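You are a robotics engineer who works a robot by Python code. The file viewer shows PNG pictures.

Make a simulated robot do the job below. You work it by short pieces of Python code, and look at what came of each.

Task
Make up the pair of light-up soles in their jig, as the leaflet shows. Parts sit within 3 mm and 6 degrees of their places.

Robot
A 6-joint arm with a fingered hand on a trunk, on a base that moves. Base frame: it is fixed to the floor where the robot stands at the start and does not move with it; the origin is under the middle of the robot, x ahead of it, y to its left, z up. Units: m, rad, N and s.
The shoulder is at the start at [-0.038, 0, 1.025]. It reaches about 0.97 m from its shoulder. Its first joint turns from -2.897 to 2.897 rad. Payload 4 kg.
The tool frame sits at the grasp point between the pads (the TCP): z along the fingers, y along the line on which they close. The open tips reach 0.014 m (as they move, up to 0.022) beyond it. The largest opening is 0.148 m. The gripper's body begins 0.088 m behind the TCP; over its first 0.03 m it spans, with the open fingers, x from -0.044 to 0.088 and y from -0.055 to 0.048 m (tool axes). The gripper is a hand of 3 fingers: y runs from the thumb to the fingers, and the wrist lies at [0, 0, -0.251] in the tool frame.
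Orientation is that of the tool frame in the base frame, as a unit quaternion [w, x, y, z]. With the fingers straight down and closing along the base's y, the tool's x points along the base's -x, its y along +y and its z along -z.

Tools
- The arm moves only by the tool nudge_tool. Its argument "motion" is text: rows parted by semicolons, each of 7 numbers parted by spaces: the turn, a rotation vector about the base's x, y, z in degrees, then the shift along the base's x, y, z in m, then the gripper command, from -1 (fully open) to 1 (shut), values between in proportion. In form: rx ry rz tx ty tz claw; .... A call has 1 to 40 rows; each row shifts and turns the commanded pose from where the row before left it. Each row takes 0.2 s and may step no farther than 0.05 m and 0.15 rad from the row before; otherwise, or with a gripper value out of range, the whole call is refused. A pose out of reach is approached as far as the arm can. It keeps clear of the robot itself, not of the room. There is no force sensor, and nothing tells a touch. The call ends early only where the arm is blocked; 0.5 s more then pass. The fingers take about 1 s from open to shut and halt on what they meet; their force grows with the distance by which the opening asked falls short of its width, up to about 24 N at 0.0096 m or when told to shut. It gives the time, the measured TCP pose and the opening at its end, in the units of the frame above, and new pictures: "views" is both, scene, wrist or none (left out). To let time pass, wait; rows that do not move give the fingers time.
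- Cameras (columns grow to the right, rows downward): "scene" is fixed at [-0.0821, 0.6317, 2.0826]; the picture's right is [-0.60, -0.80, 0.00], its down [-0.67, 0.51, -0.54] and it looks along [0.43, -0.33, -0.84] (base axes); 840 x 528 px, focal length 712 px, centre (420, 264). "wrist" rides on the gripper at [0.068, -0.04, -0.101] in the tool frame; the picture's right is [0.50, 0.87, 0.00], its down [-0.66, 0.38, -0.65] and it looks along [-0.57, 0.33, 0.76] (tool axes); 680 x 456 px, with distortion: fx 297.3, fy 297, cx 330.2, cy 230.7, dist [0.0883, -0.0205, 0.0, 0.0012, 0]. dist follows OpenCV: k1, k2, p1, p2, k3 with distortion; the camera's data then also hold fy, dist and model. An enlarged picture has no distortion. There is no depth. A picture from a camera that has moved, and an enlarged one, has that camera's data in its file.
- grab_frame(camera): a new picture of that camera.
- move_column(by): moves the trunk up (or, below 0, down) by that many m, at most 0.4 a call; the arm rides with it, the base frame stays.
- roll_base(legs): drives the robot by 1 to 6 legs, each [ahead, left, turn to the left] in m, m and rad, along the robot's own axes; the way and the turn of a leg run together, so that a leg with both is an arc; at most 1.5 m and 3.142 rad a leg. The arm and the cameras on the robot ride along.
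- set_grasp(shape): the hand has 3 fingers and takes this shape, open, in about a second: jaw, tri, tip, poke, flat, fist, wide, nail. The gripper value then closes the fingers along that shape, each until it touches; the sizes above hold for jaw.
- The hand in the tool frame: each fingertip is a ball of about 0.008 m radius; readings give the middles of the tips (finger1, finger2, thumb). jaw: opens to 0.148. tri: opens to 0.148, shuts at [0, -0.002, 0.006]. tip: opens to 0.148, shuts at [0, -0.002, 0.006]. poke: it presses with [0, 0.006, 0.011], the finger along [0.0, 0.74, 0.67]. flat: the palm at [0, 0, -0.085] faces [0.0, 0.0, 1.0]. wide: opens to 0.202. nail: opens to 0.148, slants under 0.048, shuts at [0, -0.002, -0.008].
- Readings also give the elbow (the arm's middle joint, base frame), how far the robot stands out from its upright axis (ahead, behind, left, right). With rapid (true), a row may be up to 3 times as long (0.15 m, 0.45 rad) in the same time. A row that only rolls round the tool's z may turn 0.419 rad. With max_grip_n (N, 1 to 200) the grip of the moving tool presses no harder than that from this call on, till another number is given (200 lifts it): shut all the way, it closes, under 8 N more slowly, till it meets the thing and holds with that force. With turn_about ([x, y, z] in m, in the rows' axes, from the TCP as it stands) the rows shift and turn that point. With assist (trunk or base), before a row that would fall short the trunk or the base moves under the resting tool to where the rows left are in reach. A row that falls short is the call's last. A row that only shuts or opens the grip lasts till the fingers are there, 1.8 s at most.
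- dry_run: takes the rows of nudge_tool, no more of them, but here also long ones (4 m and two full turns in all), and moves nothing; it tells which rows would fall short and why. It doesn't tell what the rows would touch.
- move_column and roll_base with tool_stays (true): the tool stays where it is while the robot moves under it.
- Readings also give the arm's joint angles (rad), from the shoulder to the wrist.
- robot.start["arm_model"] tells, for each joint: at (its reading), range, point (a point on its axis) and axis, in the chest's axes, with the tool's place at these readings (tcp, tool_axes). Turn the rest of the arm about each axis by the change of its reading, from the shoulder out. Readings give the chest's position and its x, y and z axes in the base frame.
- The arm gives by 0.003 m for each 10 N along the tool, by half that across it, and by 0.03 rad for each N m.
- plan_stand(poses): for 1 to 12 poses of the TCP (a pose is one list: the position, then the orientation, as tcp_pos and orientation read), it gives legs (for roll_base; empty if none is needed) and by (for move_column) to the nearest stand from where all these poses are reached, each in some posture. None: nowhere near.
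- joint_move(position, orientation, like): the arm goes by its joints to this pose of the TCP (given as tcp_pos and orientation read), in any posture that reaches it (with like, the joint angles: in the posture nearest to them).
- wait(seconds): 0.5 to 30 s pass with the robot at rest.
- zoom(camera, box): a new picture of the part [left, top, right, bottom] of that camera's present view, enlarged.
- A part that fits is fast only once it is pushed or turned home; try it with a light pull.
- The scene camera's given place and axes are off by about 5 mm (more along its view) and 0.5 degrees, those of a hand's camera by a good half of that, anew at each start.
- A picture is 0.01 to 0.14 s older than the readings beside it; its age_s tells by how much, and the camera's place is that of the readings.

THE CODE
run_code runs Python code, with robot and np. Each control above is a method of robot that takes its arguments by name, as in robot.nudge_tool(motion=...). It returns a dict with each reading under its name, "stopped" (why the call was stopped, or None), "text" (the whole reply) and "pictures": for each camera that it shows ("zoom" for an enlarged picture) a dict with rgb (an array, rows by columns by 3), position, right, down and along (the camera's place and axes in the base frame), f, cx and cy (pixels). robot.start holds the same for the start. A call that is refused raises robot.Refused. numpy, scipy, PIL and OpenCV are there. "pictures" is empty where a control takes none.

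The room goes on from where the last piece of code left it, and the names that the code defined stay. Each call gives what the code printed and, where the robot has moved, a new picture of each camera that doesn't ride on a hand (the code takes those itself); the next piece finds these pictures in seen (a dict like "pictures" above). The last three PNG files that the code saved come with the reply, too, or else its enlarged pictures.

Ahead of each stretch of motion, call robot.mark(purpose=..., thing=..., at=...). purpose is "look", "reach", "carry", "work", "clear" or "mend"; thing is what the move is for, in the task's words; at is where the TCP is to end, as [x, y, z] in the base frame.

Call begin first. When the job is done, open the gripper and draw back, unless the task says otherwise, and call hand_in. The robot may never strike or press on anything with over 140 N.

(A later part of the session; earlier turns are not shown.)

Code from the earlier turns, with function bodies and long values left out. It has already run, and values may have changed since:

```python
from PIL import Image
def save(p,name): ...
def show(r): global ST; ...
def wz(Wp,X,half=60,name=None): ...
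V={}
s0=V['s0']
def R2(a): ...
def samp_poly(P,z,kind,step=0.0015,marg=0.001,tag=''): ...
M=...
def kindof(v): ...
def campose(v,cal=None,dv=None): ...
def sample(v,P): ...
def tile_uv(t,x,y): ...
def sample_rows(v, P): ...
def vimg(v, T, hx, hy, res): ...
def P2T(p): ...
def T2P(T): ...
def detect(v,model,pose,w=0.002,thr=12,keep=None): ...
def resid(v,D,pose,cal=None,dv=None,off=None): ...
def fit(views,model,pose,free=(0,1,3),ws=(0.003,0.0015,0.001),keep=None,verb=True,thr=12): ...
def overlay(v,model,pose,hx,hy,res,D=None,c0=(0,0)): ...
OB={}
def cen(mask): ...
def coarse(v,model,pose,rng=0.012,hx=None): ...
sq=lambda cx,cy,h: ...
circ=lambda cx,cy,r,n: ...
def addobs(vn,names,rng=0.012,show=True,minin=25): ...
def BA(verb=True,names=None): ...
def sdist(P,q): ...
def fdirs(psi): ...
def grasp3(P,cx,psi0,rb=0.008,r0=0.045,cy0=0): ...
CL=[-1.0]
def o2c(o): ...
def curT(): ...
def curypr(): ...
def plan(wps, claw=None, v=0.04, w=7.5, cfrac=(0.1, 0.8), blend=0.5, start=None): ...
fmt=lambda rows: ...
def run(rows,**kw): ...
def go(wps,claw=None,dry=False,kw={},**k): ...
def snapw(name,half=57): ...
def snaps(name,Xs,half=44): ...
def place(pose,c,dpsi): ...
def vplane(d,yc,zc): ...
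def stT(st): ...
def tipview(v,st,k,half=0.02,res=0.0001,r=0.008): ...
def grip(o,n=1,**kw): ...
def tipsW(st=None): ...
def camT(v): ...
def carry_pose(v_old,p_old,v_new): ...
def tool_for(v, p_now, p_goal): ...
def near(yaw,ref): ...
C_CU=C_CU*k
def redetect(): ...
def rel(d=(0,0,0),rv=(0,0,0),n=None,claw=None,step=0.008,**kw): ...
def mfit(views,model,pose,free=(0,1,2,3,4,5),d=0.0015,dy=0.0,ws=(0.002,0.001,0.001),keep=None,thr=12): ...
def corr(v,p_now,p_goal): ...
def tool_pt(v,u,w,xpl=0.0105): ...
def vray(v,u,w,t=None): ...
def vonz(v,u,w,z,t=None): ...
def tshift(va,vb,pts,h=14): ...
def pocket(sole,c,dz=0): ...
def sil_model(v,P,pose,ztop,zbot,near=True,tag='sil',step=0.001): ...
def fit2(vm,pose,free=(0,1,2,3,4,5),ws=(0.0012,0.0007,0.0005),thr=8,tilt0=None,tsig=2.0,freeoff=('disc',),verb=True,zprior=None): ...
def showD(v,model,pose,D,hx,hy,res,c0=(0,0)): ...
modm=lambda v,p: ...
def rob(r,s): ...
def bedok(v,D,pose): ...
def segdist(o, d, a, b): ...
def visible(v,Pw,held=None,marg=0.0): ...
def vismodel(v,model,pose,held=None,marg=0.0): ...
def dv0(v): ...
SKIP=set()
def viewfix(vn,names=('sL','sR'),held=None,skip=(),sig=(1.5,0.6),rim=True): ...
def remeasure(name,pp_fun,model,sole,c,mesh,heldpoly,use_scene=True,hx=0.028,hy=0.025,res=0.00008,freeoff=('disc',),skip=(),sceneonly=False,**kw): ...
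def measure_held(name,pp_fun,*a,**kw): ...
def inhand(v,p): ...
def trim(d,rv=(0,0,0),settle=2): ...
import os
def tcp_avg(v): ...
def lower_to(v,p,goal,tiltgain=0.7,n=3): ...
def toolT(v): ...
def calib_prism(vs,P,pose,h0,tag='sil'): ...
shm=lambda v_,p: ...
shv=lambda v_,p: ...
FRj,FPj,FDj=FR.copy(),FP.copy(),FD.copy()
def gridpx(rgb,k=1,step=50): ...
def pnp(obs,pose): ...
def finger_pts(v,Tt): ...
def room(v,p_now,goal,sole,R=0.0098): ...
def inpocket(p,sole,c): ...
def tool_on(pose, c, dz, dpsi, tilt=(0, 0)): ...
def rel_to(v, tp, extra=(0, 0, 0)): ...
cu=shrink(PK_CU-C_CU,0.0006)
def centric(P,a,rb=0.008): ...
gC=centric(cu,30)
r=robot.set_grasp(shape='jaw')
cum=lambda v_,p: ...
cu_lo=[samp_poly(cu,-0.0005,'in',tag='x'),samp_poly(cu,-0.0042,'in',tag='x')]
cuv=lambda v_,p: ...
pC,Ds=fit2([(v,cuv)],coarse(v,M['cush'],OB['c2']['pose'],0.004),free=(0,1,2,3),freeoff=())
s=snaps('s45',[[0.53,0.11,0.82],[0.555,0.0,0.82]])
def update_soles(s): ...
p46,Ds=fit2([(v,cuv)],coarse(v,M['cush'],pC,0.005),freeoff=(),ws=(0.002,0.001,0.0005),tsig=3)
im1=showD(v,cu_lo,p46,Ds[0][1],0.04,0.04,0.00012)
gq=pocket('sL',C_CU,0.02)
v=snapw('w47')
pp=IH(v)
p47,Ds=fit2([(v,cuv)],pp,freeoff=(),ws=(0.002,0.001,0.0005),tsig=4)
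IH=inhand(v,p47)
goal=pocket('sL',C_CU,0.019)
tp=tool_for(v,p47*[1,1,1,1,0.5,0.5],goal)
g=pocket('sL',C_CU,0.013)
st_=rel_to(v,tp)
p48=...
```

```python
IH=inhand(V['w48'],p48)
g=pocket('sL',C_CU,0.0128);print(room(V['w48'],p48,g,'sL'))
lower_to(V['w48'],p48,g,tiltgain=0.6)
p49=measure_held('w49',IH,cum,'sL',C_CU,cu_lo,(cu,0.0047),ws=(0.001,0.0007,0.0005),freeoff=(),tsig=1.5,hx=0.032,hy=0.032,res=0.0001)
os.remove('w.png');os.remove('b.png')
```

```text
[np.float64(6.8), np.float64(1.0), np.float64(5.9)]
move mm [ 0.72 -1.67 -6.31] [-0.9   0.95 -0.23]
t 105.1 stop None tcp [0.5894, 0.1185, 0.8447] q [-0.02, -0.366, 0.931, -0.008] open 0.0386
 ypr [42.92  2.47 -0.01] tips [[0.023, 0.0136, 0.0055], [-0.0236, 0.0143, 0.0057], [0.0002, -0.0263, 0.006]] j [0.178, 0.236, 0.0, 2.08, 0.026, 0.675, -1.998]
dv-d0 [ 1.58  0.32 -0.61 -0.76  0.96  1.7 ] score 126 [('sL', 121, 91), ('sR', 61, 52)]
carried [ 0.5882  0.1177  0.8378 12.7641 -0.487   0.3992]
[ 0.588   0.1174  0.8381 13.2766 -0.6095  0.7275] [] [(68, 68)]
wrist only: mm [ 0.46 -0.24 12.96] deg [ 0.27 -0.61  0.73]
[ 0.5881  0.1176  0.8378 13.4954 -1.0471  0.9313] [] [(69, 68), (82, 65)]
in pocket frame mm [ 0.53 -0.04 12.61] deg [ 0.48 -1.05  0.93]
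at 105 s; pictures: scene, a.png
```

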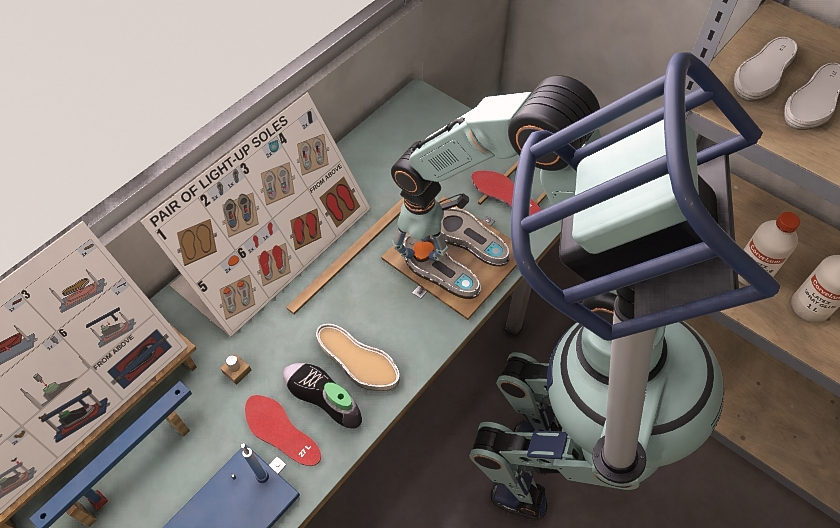

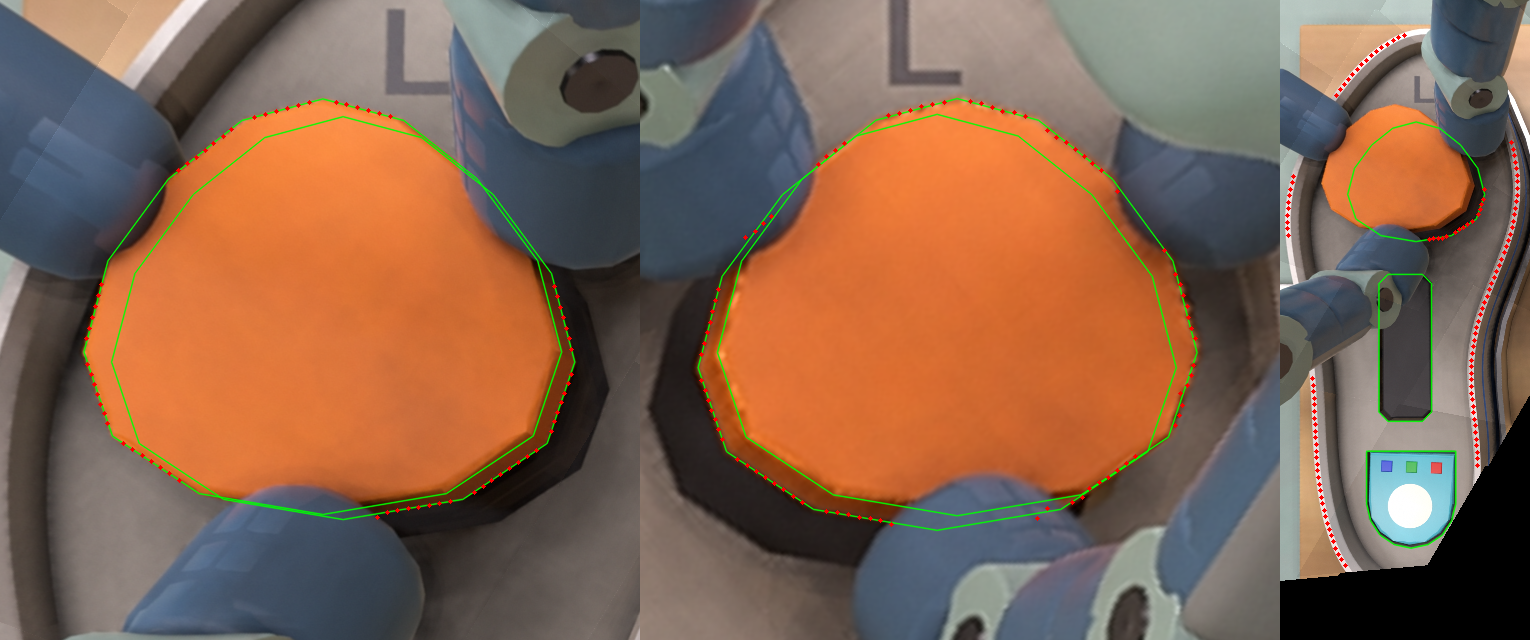

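```python
s=snaps('s49b',[[0.53,0.11,0.82],[0.555,0.0,0.82]]);update_soles(s)
e=inpocket(p49,'sL',C_CU)
e_=R2(np.radians(13.0))@(-e[:2,3]);print(e_)
trim([e_[0],e_[1],0.0003])
IH=inhand(V['w49'],p49)
p50=measure_held('w50',IH,cum,'sL',C_CU,cu_lo,(cu,0.0047),ws=(0.001,0.0007,0.0005),freeoff=(),tsig=1.5,hx=0.032,hy=0.032,res=0.00015)
os.remove('w.png');os.remove('b.png')
```

```text
[ 0.5299  0.1083  0.8252 13.0263  0.      0.    ] [(166, 156, 0.06)]
  moved [-0.07 -0.01  0.01]
[ 0.5551  0.0025  0.8252 13.2114  0.      0.    ] [(220, 218, 0.06)]
  moved [0.08 0.02 0.01]
in pocket frame [ 0.61 -0.06 12.61] [ 0.47 -1.05  0.93]
[-0.0006 -0.0001]
t 105.8 stop None tcp [0.5889, 0.1171, 0.8455] q [-0.019, -0.366, 0.931, -0.008] open 0.0385
 ypr [42.92  2.36 -0.06] tips [[0.0215, 0.0132, 0.0058], [-0.0225, 0.0143, 0.0055], [0.0002, -0.0263, 0.006]] j [0.18, 0.234, 0.0, 2.084, 0.028, 0.674, -2.0]
dv-d0 [ 0.72  0.27 -0.17 -0.94  0.2   1.21] score 145 [('sL', 120, 113), ('sR', 64, 59)]
carried [ 0.5872  0.1168  0.8379 13.5392 -1.1056  0.9397]
[ 0.5872  0.1165  0.8384 13.3254 -0.6569  0.6861] [] [(64, 64)]
wrist only: mm [-0.55 -0.94 13.18] deg [ 0.3  -0.66  0.69]
[ 0.5872  0.1168  0.8379 13.5024 -1.0905  1.1055] [] [(64, 64), (83, 70)]
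in pocket frame mm [-0.39 -0.67 12.68] deg [ 0.48 -1.09  1.11]
at 106 s; pictures: scene, a.png
```

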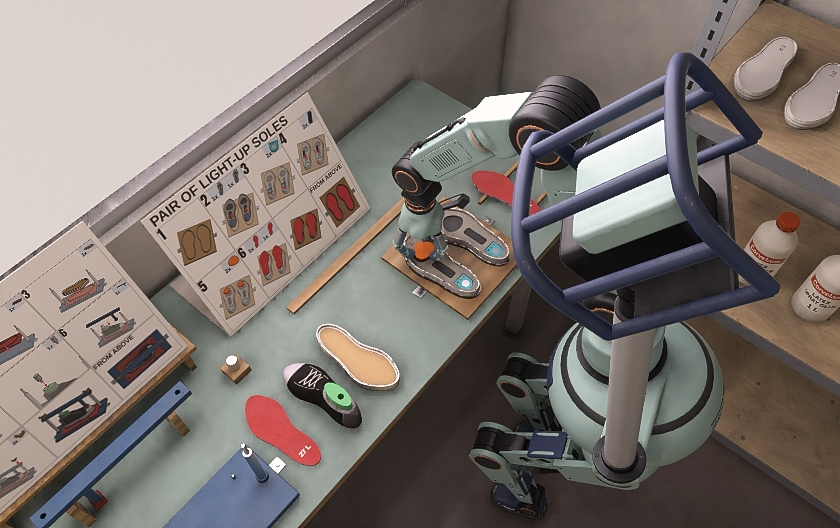

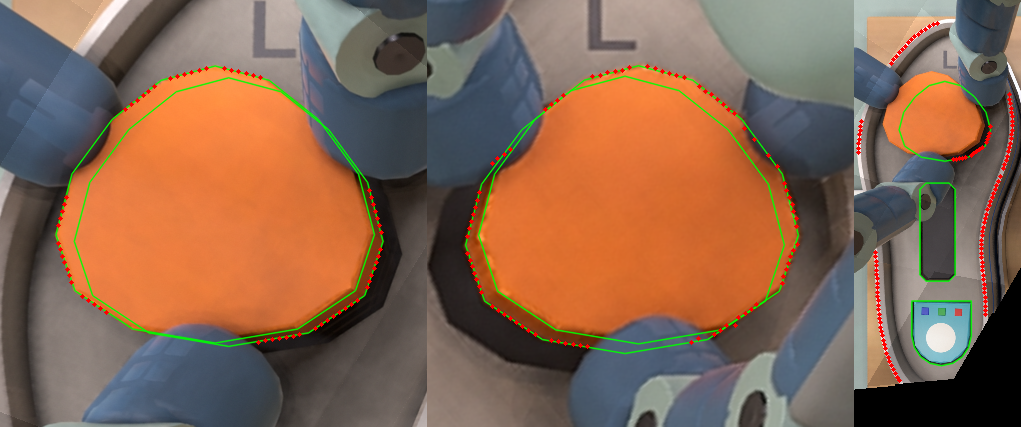

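```python
e_=R2(np.radians(13.0))@[0.0003,0.0006]
trim([e_[0],e_[1],0.0],settle=2)
IH=inhand(V['w50'],p50)
p51=measure_held('w51',IH,cum,'sL',C_CU,cu_lo,(cu,0.0047),ws=(0.001,0.0007,0.0005),freeoff=(),tsig=1.5,hx=0.032,hy=0.032,res=0.00015)
os.remove('w.png');os.remove('b.png')
```

```text
t 106.5 stop None tcp [0.5885, 0.119, 0.8458] q [-0.019, -0.366, 0.931, -0.008] open 0.0381
 ypr [42.92  2.36 -0.06] tips [[0.0215, 0.0132, 0.0058], [-0.0225, 0.0143, 0.0055], [0.0002, -0.0263, 0.006]] j [0.176, 0.234, 0.0, 2.082, 0.026, 0.675, -1.998]
dv-d0 [ 0.17 -0.37 -0.03 -0.44 -0.49  1.23] score 140 [('sL', 127, 116), ('sR', 59, 54)]
carried [ 0.5872  0.1178  0.8384 13.5024 -1.0808  1.0489]
[ 0.5872  0.1179  0.8386 12.3924  0.1248 -0.7364] [] [(65, 65)]
wrist only: mm [-0.19  0.39 13.39] deg [-0.63  0.12 -0.74]
[ 0.5873  0.1181  0.8382 12.2499 -0.1389 -0.485 ] [] [(65, 65), (87, 66)]
in pocket frame mm [-0.06  0.59 13.03] deg [-0.78 -0.14 -0.48]
at 107 s; pictures: scene, a.png
```

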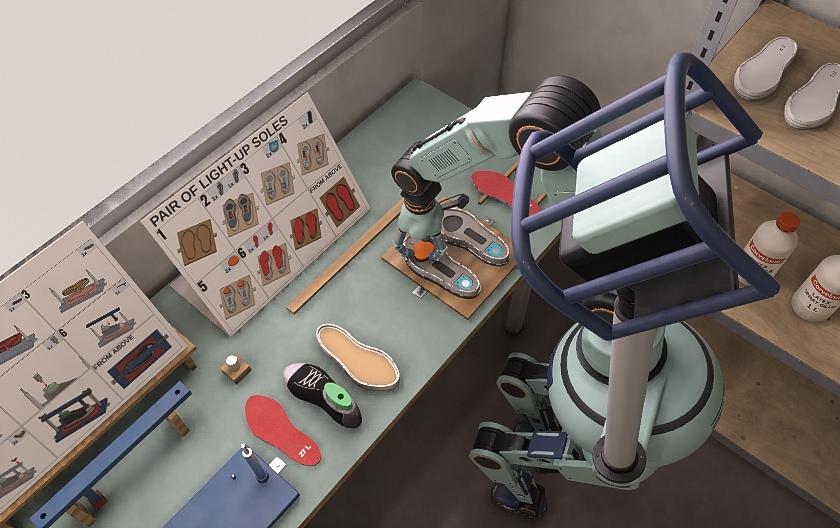

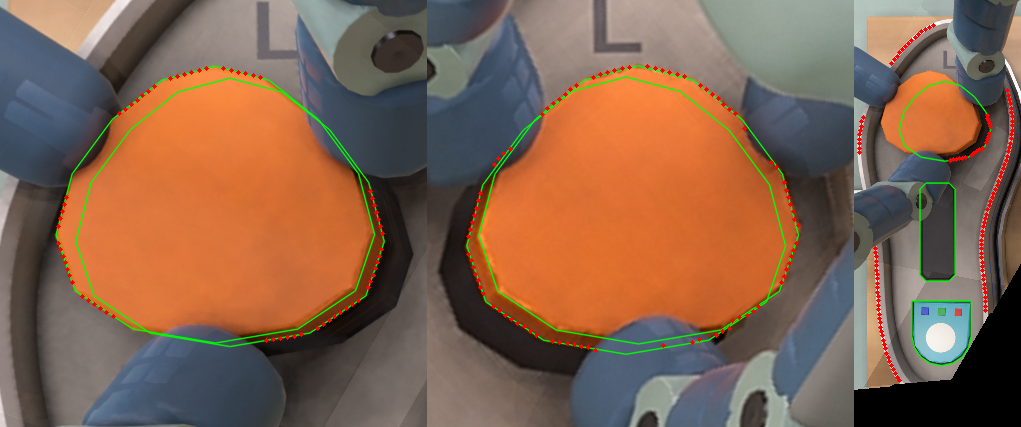

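```python
c=o2c(0.052)
run([np.r_[0,0,0,0,0,0.0002,c],np.r_[0,0,0,0,0,0.002,c],np.r_[0,0,0,0,0,0.004,c],np.r_[0,0,0,0,0,0.0,c]])
g=pocket('sL',C_CU,-0.0007)
v=snapw('w52');v['dv']=dv0(v);s=snaps('s52',[g[:3]],40)
viewfix('w52',skip=('pkcu',))
Image.fromarray(np.hstack([overlay(v_,cu_lo[:1],g,0.04,0.04,0.00012) for v_ in(v,s)])).save('a.png')
```

```text
t 108.2 stop None tcp [0.5889, 0.1195, 0.8514] q [-0.019, -0.366, 0.931, -0.008] open 0.0526
 ypr [42.92  2.36 -0.06] tips [[0.0296, 0.0165, 0.006], [-0.031, 0.0182, 0.007], [-0.0001, -0.0341, 0.0058]] j [0.178, 0.223, 0.0, 2.077, 0.026, 0.691, -1.998]
dv-d0 [ 0.5   0.43 -0.11 -0.29 -0.15  0.67] score 130 [('sL', 114, 110), ('sR', 37, 37)]
at 108 s; pictures: scene, a.png
```

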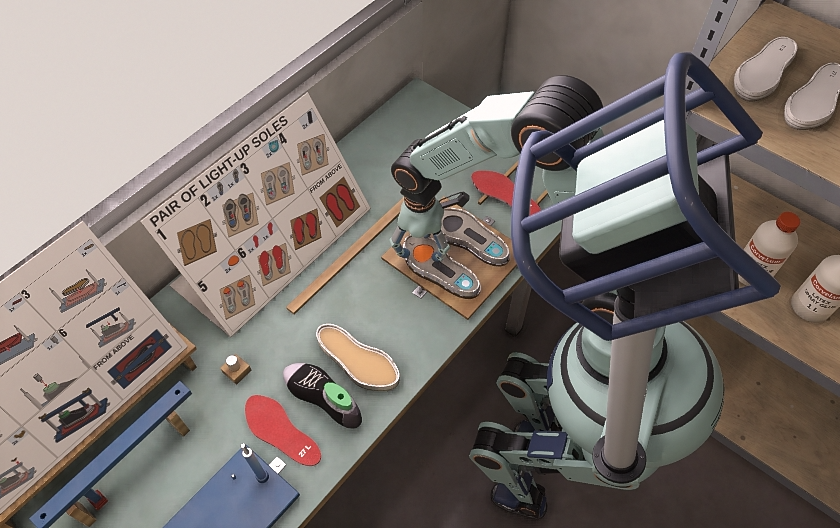

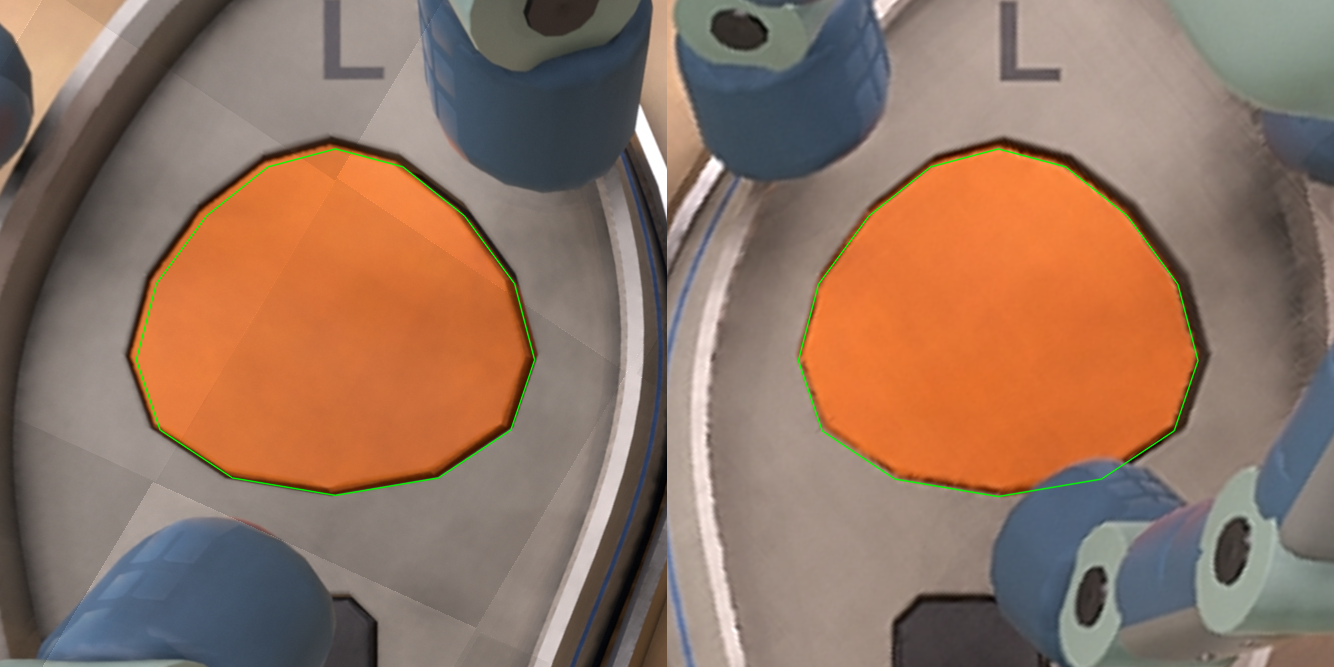

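```python
SKIP.add(('sL','pkcu'))
gC1=centric(cu,-150);print(gC1)
tp=tool_on(OB['c1']['pose'],gC1[0],0.033,-150);tp[3]=near(tp[3],40);print(tp)
robot.mark(purpose='reach',thing='cushion',at=[tp[0],tp[1],0.821])
st_=rel_to(v,tp)
go([(st_[0],st_[1],0.885,st_[3]),(tp[0]-0.005,tp[1]+0.008,0.885,tp[3]),tuple(tp)],claw=o2c(0.061),cfrac=(0.1,0.3),v=0.04,start=st_)
v=snapw('w53');v['dv']=dv0(v);save(v['full'],'w.png');v['tiles'].insert(0,wz(v['full'],OB['c1']['pose'][:3],70))
pC,Ds=fit2([(v,cuv)],coarse(v,M['cush'],OB['c1']['pose'],0.004),free=(0,1,2,3),freeoff=(),zprior=(0.8136,0.001));print(pC-OB['c1']['pose'])
Image.fromarray(showD(v,cu_lo,pC,Ds[0][1],0.045,0.045,0.00013)).save('a.png')
s=snaps('s53',[[0.53,0.11,0.82],[0.555,0.0,0.82]]);update_soles(s)
```

```text
(array([-0.001,  0.   ]), np.float64(0.0313864731183095), [0, -11, 11])
[ 0.793  -0.1946  0.8464 36.1943  0.      0.    ]
t 111.3 stop None tcp [0.7953, -0.1936, 0.8466] q [0.002, -0.309, 0.951, 0.0] open 0.0605
 ypr [36.   -0.22 -0.07] tips [[0.0336, 0.0183, 0.0056], [-0.0337, 0.0184, 0.0056], [-0.0001, -0.0381, 0.0059]] j [0.827, 0.721, 0.0, 1.265, 0.164, 1.03, -2.585]
 err mm [2.3 1.  0.2] deg [-0.19 -0.22 -0.07]
[   0.7931   -0.1956    0.8145 -174.301     0.        0.    ] [] [(105, 102)]
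[ 0.001  -0.0009  0.0011 -0.4952  0.      0.    ]
[ 0.5299  0.1083  0.8252 13.0477  0.      0.    ] [(183, 183, 0.06)]
  moved [-0.04 -0.01  0.02]
[ 0.555   0.0024  0.8252 13.2062  0.      0.    ] [(244, 244, 0.08)]
  moved [-0.06 -0.01 -0.01]
at 111 s; pictures: scene, w.png, a.png
```

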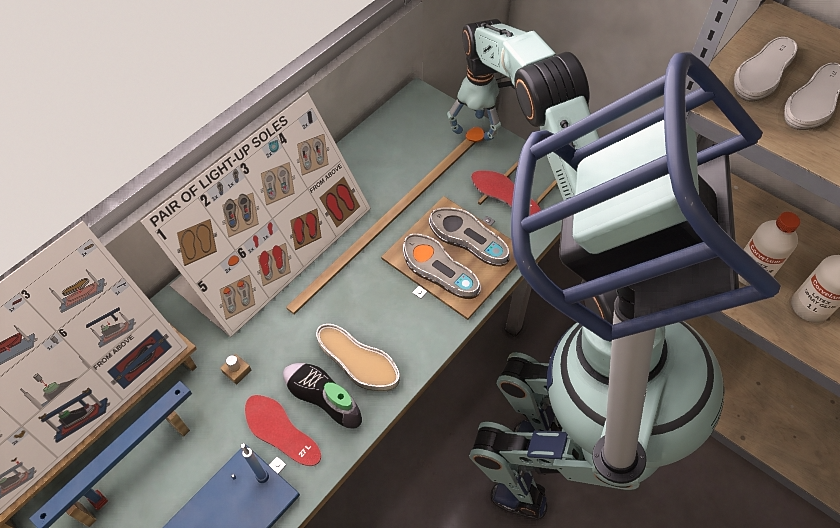

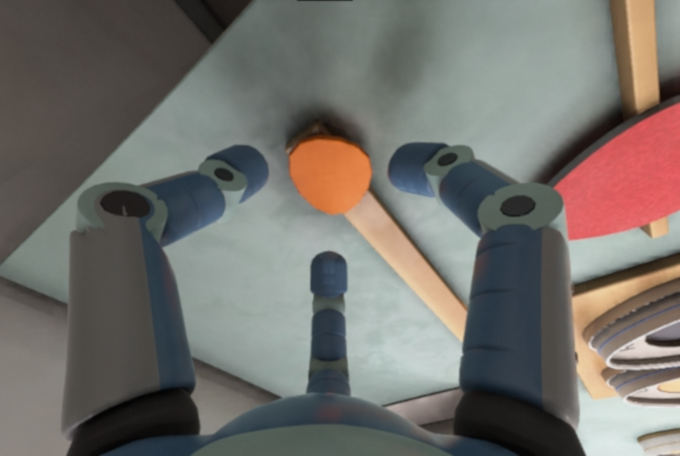

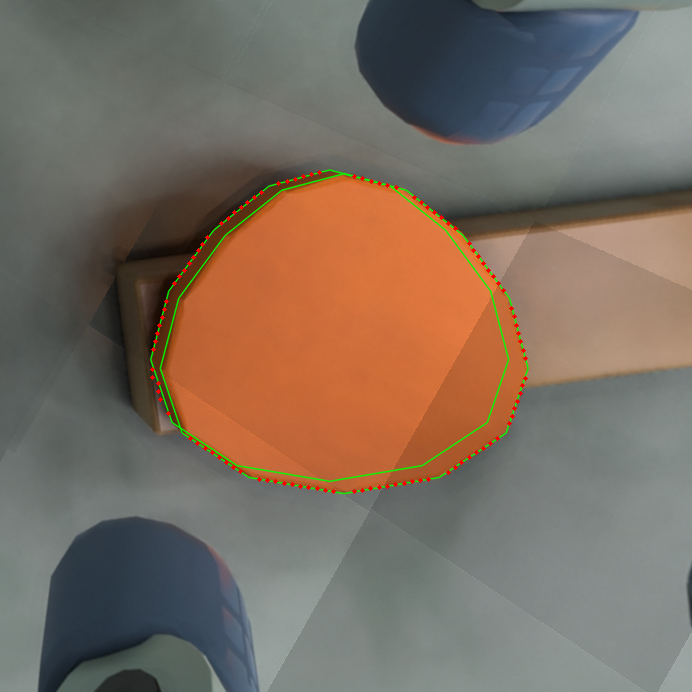

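```python
tp=tool_on(pC,gC1[0],0.0082,-150);tp[3]=near(tp[3],40)
go([tuple(tp)],v=0.009,start=rel_to(v,tp))
grip(0.042,max_grip_n=6)
v=snapw('w54');v['dv']=dv0(v);v['tiles'].insert(0,wz(v['full'],pC[:3],70))
p54,Ds=fit2([(v,cuv)],coarse(v,M['cush'],pC,0.005),freeoff=(),ws=(0.001,0.0007,0.0005),tsig=2);print(p54-pC,(np.linalg.inv(P2T(p54))@toolT(v))[:3,3]*1000)
im1=showD(v,cu_lo,p54,Ds[0][1],0.04,0.04,0.00014)
IH=inhand(v,p54)
gq=pocket('sR',C_CU,0.02)
robot.mark(purpose='carry',thing='cushion',at=[gq[0],gq[1],0.845])
rel((0,0,0.02),n=3)
v=snapw('w55');v['dv']=dv0(v);pp=IH(v);v['tiles'].insert(0,wz(v['full'],pp[:3],70))
p55,Ds=fit2([(v,cuv)],pp,freeoff=(),ws=(0.002,0.001,0.0005),tsig=4);print(p55-pp,(np.linalg.inv(P2T(p55))@toolT(v))[:3,3]*1000)
Image.fromarray(np.hstack([im1,showD(v,cu_lo,p55,Ds[0][1],0.04,0.04,0.00014)])).save('a.png')
```

```text
t 112.5 stop None tcp [0.7942, -0.1965, 0.8222] q [-0.003, -0.308, 0.951, -0.003] open 0.0605
 ypr [35.89  0.43 -0.22] tips [[0.0336, 0.0183, 0.0056], [-0.0337, 0.0184, 0.0056], [-0.0001, -0.0381, 0.0059]] j [0.822, 0.757, 0.0, 1.267, 0.157, 0.995, -2.581]
 err mm [ 0.1 -1.  -0.5] deg [ 0.19  0.43 -0.22]
t 113.7 stop None tcp [0.7942, -0.1964, 0.8226] q [-0.003, -0.308, 0.951, -0.003] open 0.0444
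 ypr [35.89  0.43 -0.22] tips [[0.0264, 0.0145, 0.0046], [-0.0253, 0.014, 0.0051], [0.0005, -0.0281, 0.0049]] j [0.822, 0.756, 0.0, 1.267, 0.157, 0.995, -2.581]
[   0.7935   -0.1972    0.8138 -174.2036   -0.0321   -0.5438] [] [(79, 76)]
[ 0.0005 -0.0016 -0.0007  0.0974 -0.0321 -0.5438] [-1.2182 -0.3119  8.7374]
t 114.8 stop None tcp [0.7925, -0.1973, 0.8426] q [-0.003, -0.308, 0.951, -0.003] open 0.0431
 ypr [35.89  0.43 -0.22] tips [[0.0248, 0.0137, 0.0057], [-0.0249, 0.0135, 0.0046], [0.0003, -0.0289, 0.0058]] j [0.827, 0.728, 0.0, 1.264, 0.154, 1.028, -2.581]
[   0.7938   -0.187     0.8239 -177.0367    0.3888    0.674 ] [] [(4, 4)]
[ 0.0023  0.0107 -0.01   -2.8546  0.4048  1.1974] [ 1.5013 10.5197 18.6586]
at 115 s; pictures: scene, a.png
```

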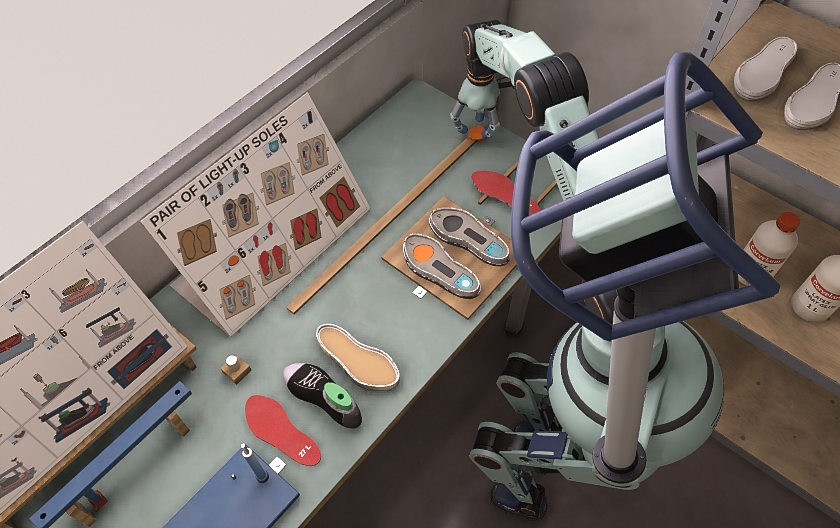

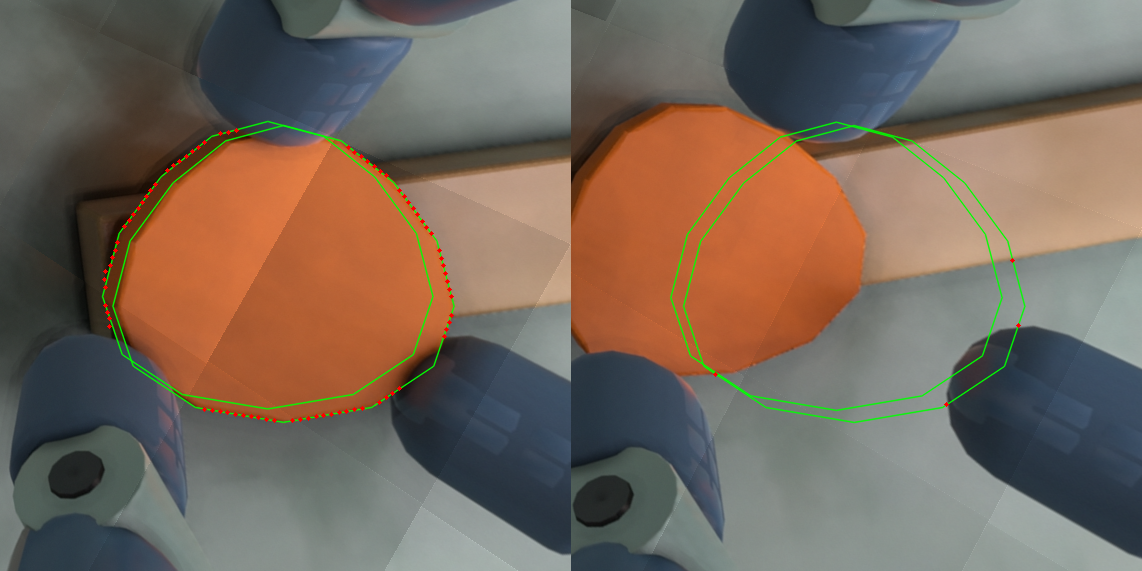

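```python
save(v['full'],'w.png')
s=snaps('s55',[pC[:3]],30);save(s['tiles'][0],'b.png')
best=None
for da in(-30,-20,-10,0,10,20,30):
    p0=coarse(v,M['cush'],pC+[0,0,0,da,0,0],0.012)
    p_,Ds=fit2([(v,cuv)],p0,freeoff=(),ws=(0.002,0.001,0.0005),tsig=4,verb=False)
    sc=np.exp(-(resid(v,Ds[0][1],p_)/0.0002)**2).sum()
    if best is None or sc>best[0]: best=(sc,p_,Ds)
print(best[0],best[1],best[1]-pC)
pC2,Ds=fit2([(v,cuv),(s,cum)],best[1],freeoff=(),ws=(0.0015,0.001,0.0005),tsig=4)
Image.fromarray(np.hstack([showD(v_,cu_lo,pC2,D,0.045,0.045,0.00014) for v_,D in Ds])).save('a.png')
```

```text
84.44118711624321 [   0.7924   -0.203     0.8142 -163.9307    0.0624   -0.1866] [-0.0007 -0.0074 -0.0003 10.3702  0.0624 -0.1866]
[   0.7926   -0.2025    0.8132 -162.8034    1.3912   -0.693 ] [] [(87, 70), (86, 51)]
at 115 s; pictures: w.png, b.png, a.png
```

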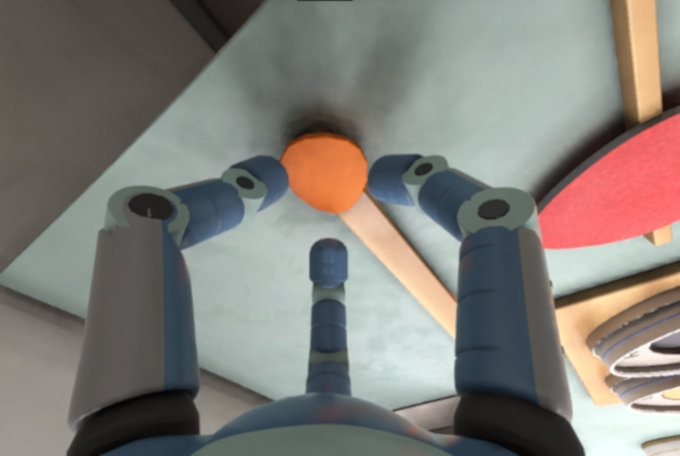

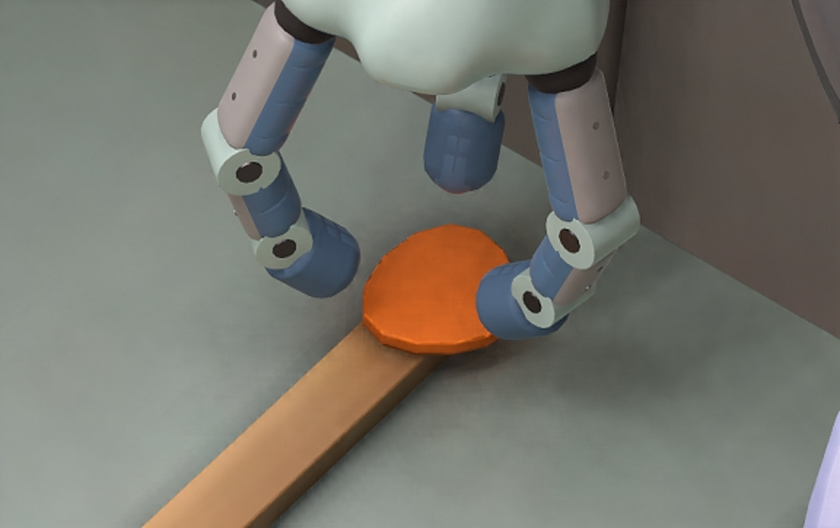

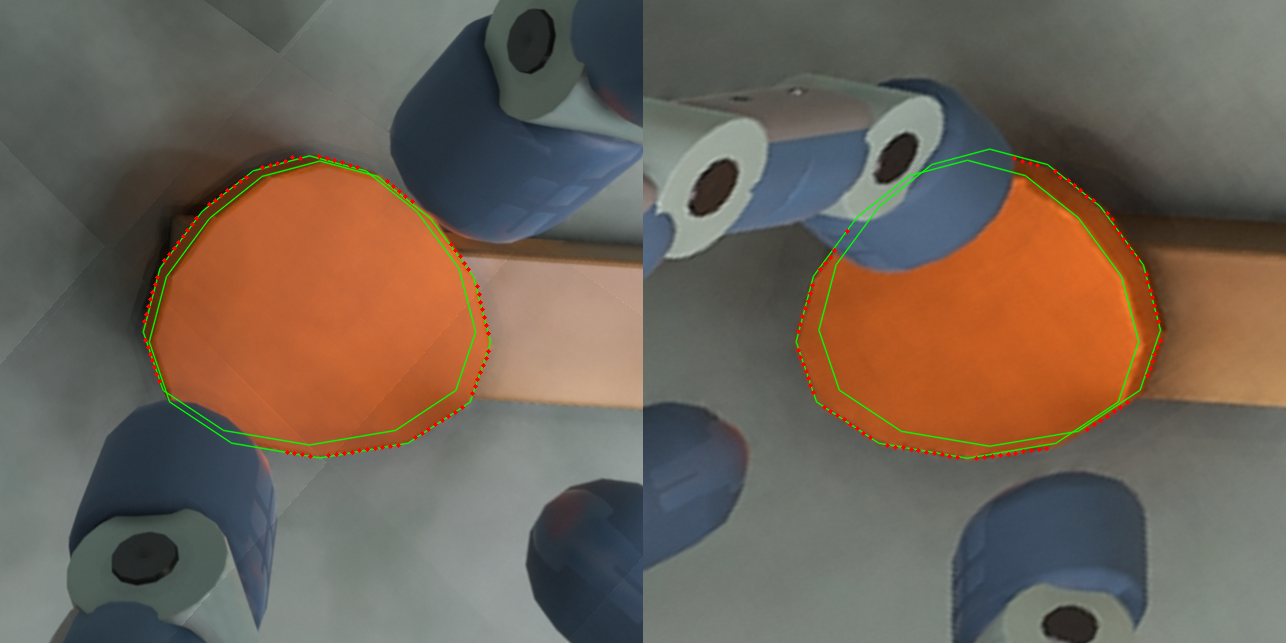

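```python
pC2=np.r_[(pC2[:2]+best[1][:2])/2,0.814,-163.5,0,0]
gC2=centric(cu,135);print(gC2)
tp=tool_on(pC2,gC2[0],0.0068,135);tp[3]=near(tp[3],-28);print(tp)
robot.mark(purpose='mend',thing='cushion',at=list(tp[:3]))
st_=rel_to(v,tp)
go([(tp[0],tp[1],0.843,tp[3]),tuple(tp)],claw=o2c(0.058),cfrac=(0.0,0.2),v=0.008,w=12,start=st_,blend=0.3,dry=True)
rows1,e1=plan([(tp[0],tp[1],0.838,tp[3])],claw=o2c(0.058),cfrac=(0,0.3),w=7.5,start=st_)
c0=CL[0];CL[0]=o2c(0.058);rows2,e2=plan([tuple(tp)],v=0.007,start=e1);CL[0]=c0
run(rows1+rows2+[np.r_[np.zeros(6),o2c(0.058)]])
v=snapw('w56');v['dv']=dv0(v);v['tiles'].insert(0,wz(v['full'],pC2[:3],70))
p56,Ds=fit2([(v,cuv)],coarse(v,M['cush'],pC2,0.004),free=(0,1,2,3),freeoff=(),ws=(0.001,0.0007,0.0005));print(p56-pC2,(np.linalg.inv(P2T(p56))@toolT(v))[:3,3]*1000)
Image.fromarray(showD(v,cu_lo,p56,Ds[0][1],0.045,0.045,0.00014)).save('a.png')
```

```text
(array([ 0.0014, -0.0013]), np.float64(0.02878871940203691), [5, 5, -6])
[  0.7908  -0.2019   0.8208 -28.5      0.       0.    ]
10 every row is in reach
t 118.2 stop None tcp [0.7893, -0.2005, 0.8244] q [-0.001, 0.246, 0.969, 0.003] open 0.0592
 ypr [-28.49   0.2    0.31] tips [[0.032, 0.0179, 0.0042], [-0.0306, 0.0179, 0.0064], [0.0001, -0.0365, 0.006]] j [0.834, 0.754, 0.0, 1.274, 0.173, 0.995, -1.478]
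[   0.7914   -0.2024    0.8139 -163.8199    0.        0.    ] [] [(106, 103)]
[-0.0011  0.0003 -0.0001 -0.3199  0.      0.    ] [ 0.727  -2.1398  9.725 ]
at 118 s; pictures: scene, a.png
```

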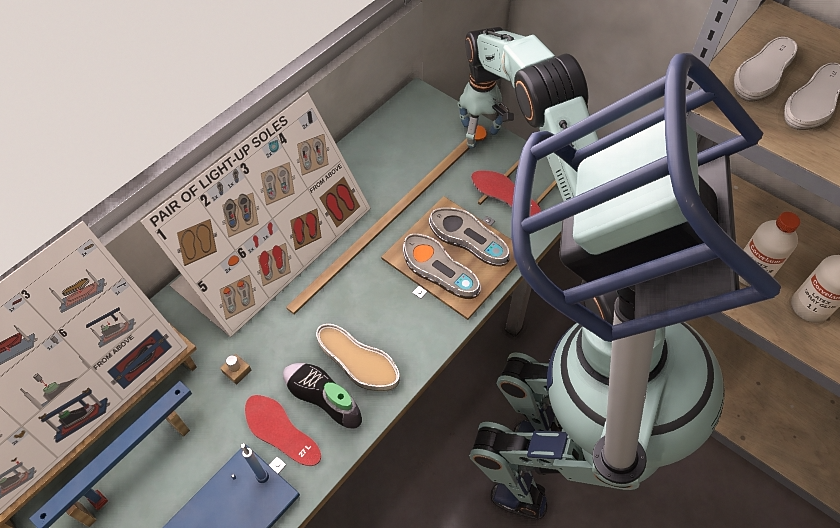

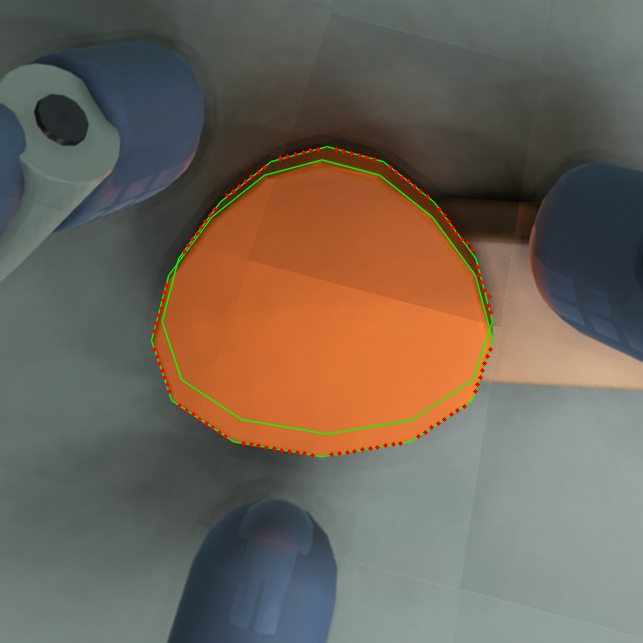

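```python
gC2=centric(cu,165);print(gC2,[((gC2[0]+gC2[1]*d)*1000).round() for d in fdirs(165)])
tp2=tool_on(p56,gC2[0],0.0068,165);tp2[3]=near(tp2[3],0);print(tp2)
# the commanded height is still tp[2]; sideways the hand is where the picture shows it
st_=rel_to(v,tp2);st_[2]=tp[2]+0.0005;st_[4:]=0
rows1,e1=plan([(st_[0],st_[1],0.827,st_[3]+3),(tp2[0],tp2[1],0.827,tp2[3]-2),tuple(tp2)],v=0.005,w=7,start=st_,blend=0.3)
run(rows1+[np.r_[np.zeros(6),CL[0]]])
v=snapw('w57');v['dv']=dv0(v);v['tiles'].insert(0,wz(v['full'],pC2[:3],70))
p57,Ds=fit2([(v,cuv)],coarse(v,M['cush'],p56,0.004),free=(0,1,2,3),freeoff=(),ws=(0.001,0.0007,0.0005));print(p57-p56,(np.linalg.inv(P2T(p57))@toolT(v))[:3,3]*1000)
Image.fromarray(showD(v,cu_lo,p57,Ds[0][1],0.045,0.045,0.00014)).save('a.png')
```

```text
(array([0.0014, 0.0013]), np.float64(0.028788719402036693), [6, -5, -5]) [array([ 22., -19.]), array([-26.,  -6.]), array([ 9., 29.])]
[ 0.7905 -0.2041  0.8207  1.1801  0.      0.    ]
t 120.1 stop None tcp [0.7903, -0.204, 0.8194] q [0.0, -0.009, 1.0, 0.003] open 0.0587
 ypr [ 1.03 -0.    0.34] tips [[0.0314, 0.0184, 0.0059], [-0.0306, 0.0179, 0.0064], [0.0001, -0.0365, 0.006]] j [0.841, 0.759, 0.0, 1.278, 0.175, 0.986, -2.002]
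[   0.7933   -0.2017    0.8136 -164.1122    0.        0.    ] [] [(106, 104)]
[ 0.0019  0.0007 -0.0004 -0.2924  0.      0.    ] [2.6333 1.5328 6.335 ]
at 120 s; pictures: scene, a.png
```

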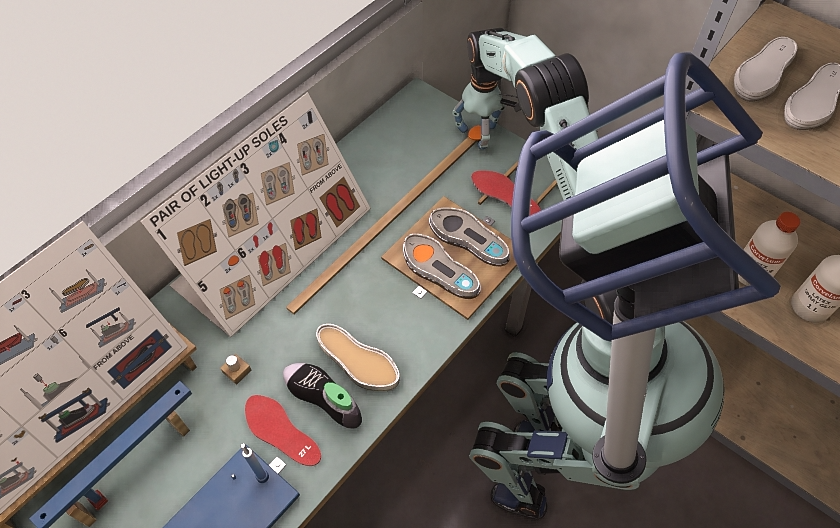

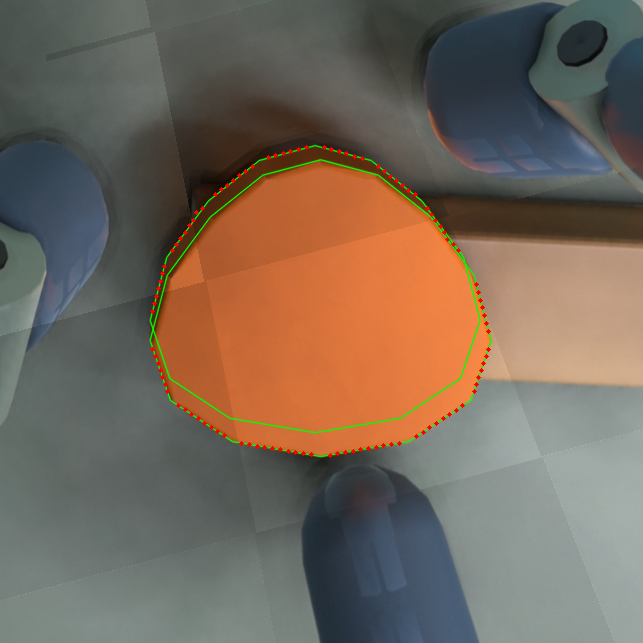

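```python
grip(0.035,max_grip_n=6)
v=snapw('w58');v['dv']=dv0(v);v['tiles'].insert(0,wz(v['full'],p57[:3],70))
p58,Ds=fit2([(v,cuv)],coarse(v,M['cush'],p57,0.005),freeoff=(),ws=(0.001,0.0007,0.0005),tsig=2);print(p58-p57,(np.linalg.inv(P2T(p58))@toolT(v))[:3,3]*1000)
im1=showD(v,cu_lo,p58,Ds[0][1],0.04,0.04,0.00014)
IH=inhand(v,p58)
robot.mark(purpose='carry',thing='cushion',at=[gq[0],gq[1],0.845])
rel((0,0,0.02),n=3)
v=snapw('w59');v['dv']=dv0(v);pp=IH(v);v['tiles'].insert(0,wz(v['full'],pp[:3],70))
p59,Ds=fit2([(v,cuv)],pp,freeoff=(),ws=(0.002,0.001,0.0005),tsig=4);print(p59-pp,(np.linalg.inv(P2T(p59))@toolT(v))[:3,3]*1000)
Image.fromarray(np.hstack([im1,showD(v,cu_lo,p59,Ds[0][1],0.04,0.04,0.00014)])).save('a.png')
```

```text
t 121.1 stop None tcp [0.7905, -0.2041, 0.8194] q [0.0, -0.009, 1.0, 0.003] open 0.0415
 ypr [ 1.03 -0.    0.34] tips [[0.0224, 0.0124, 0.0052], [-0.0232, 0.0125, 0.0051], [-0.0003, -0.0269, 0.0057]] j [0.841, 0.759, 0.0, 1.278, 0.175, 0.986, -2.0]
[   0.792    -0.2035    0.8139 -163.8841    0.3772   -0.7589] [] [(66, 66)]
[-0.0013 -0.0018  0.0003  0.2281  0.3772 -0.7589] [0.7423 0.2103 5.9937]
t 122.0 stop None tcp [0.7915, -0.2061, 0.8401] q [0.001, -0.009, 1.0, 0.003] open 0.0415
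 ypr [ 1.03 -0.12  0.34] tips [[0.0224, 0.0124, 0.0052], [-0.0232, 0.0125, 0.0051], [-0.0003, -0.0269, 0.0057]] j [0.846, 0.733, 0.0, 1.262, 0.171, 1.025, -1.998]
[   0.7926   -0.205     0.8345 -163.9587    0.2199   -0.6214] [] [(66, 66)]
[-0.     -0.      0.0001 -0.0764 -0.244   0.0757] [0.7213 0.2061 5.9032]
at 122 s; pictures: scene, a.png
```

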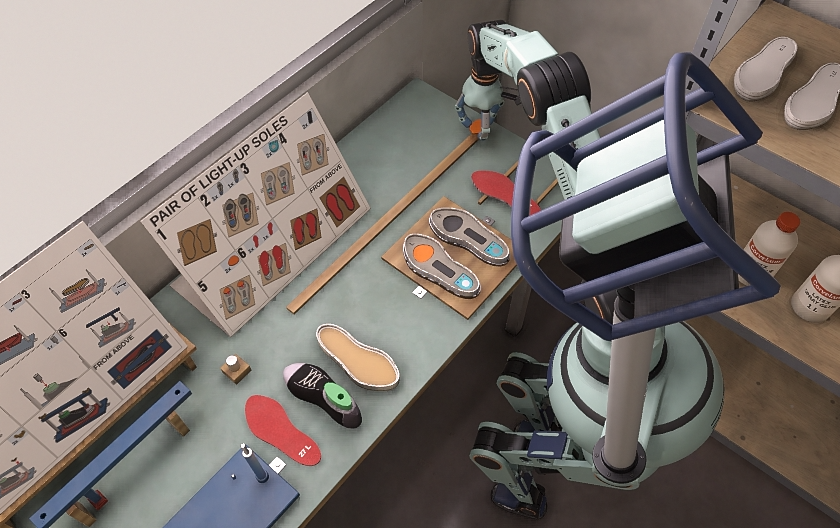

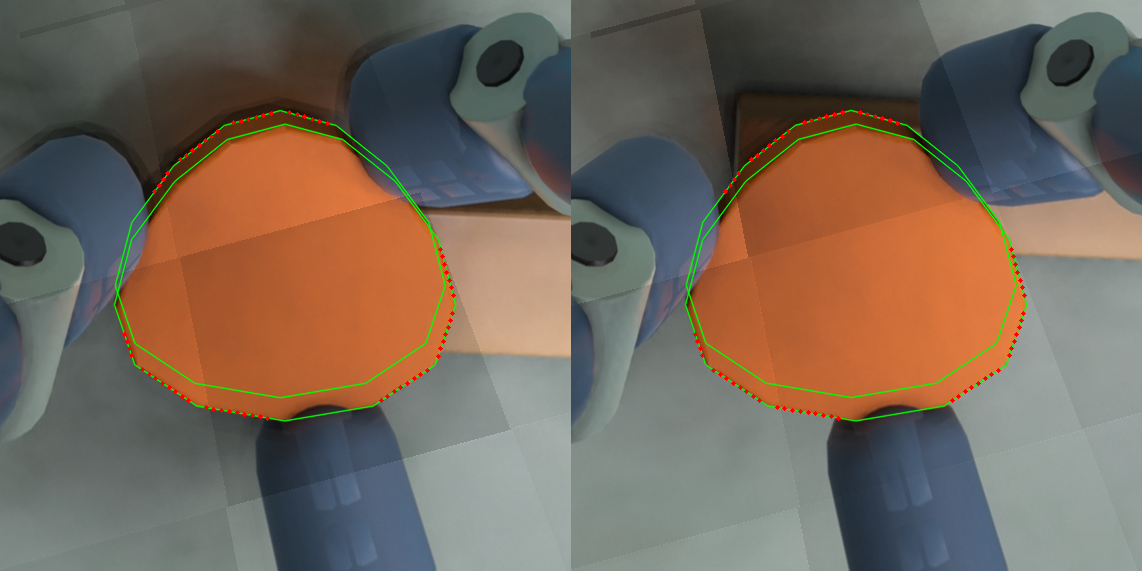

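```python
IH=inhand(v,p59)
goal=pocket('sR',C_CU,0.020)
tp=tool_for(v,p59*[1,1,1,1,0.5,0.5],goal);tp[3]=near(tp[3],-180);print(tp)
g=pocket('sR',C_CU,0.014);print(room(v,p59,g,'sR'))
st_=rel_to(v,tp)
wp=[(st_[0]-0.012,st_[1]+0.01,0.878,st_[3]-20),(tp[0]+0.002,tp[1]-0.002,0.875,tp[3]+3,*tp[4:]),tuple(tp)]
go(wp,v=0.02,w=8.2,start=st_,dry=True)
go(wp,v=0.02,w=8.2,start=st_)
p60=measure_held('w60',IH,cum,'sR',C_CU,cu_lo,(cu,0.0047),ws=(0.0015,0.0008,0.0005),freeoff=(),tsig=2,hx=0.032,hy=0.032,res=0.0001)
```

```text
[   0.6119    0.0205    0.8507 -181.8039   -0.0919    0.0142]
[np.float64(4.8), np.float64(5.0), np.float64(4.6)]
25 every row is in reach
t 127.5 stop None tcp [0.6104, 0.0216, 0.851] q [-0.001, 1.0, -0.014, -0.001] open 0.0404
 ypr [178.4   -0.12  -0.11] tips [[0.0219, 0.0137, 0.0052], [-0.0225, 0.014, 0.0054], [-0.0003, -0.0269, 0.0057]] j [0.44, 0.225, 0.0, 2.105, 0.134, 0.649, 1.573]
 err mm [-1.5  1.1  0.3] deg [ 0.2  -0.02 -0.13]
dv-d0 [-0.12  1.16 -0.62 -0.77 -0.29  1.06] score 156 [('sL', 66, 64), ('sR', 136, 115)]
carried [ 0.6096  0.0206  0.8458 13.4686  0.1168 -0.2496]
[ 0.6097  0.0203  0.8455 13.5834  0.6261 -0.032 ] [] [(61, 61)]
wrist only: mm [-0.93  0.98 20.35] deg [ 0.38  0.63 -0.03]
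[ 0.6097  0.0204  0.8456 13.7334  0.4915 -0.3082] [] [(62, 62), (87, 77)]
in pocket frame mm [-0.89  1.11 20.41] deg [ 0.53  0.49 -0.31]
at 127 s; pictures: scene, w.png, a.png, b.png
```

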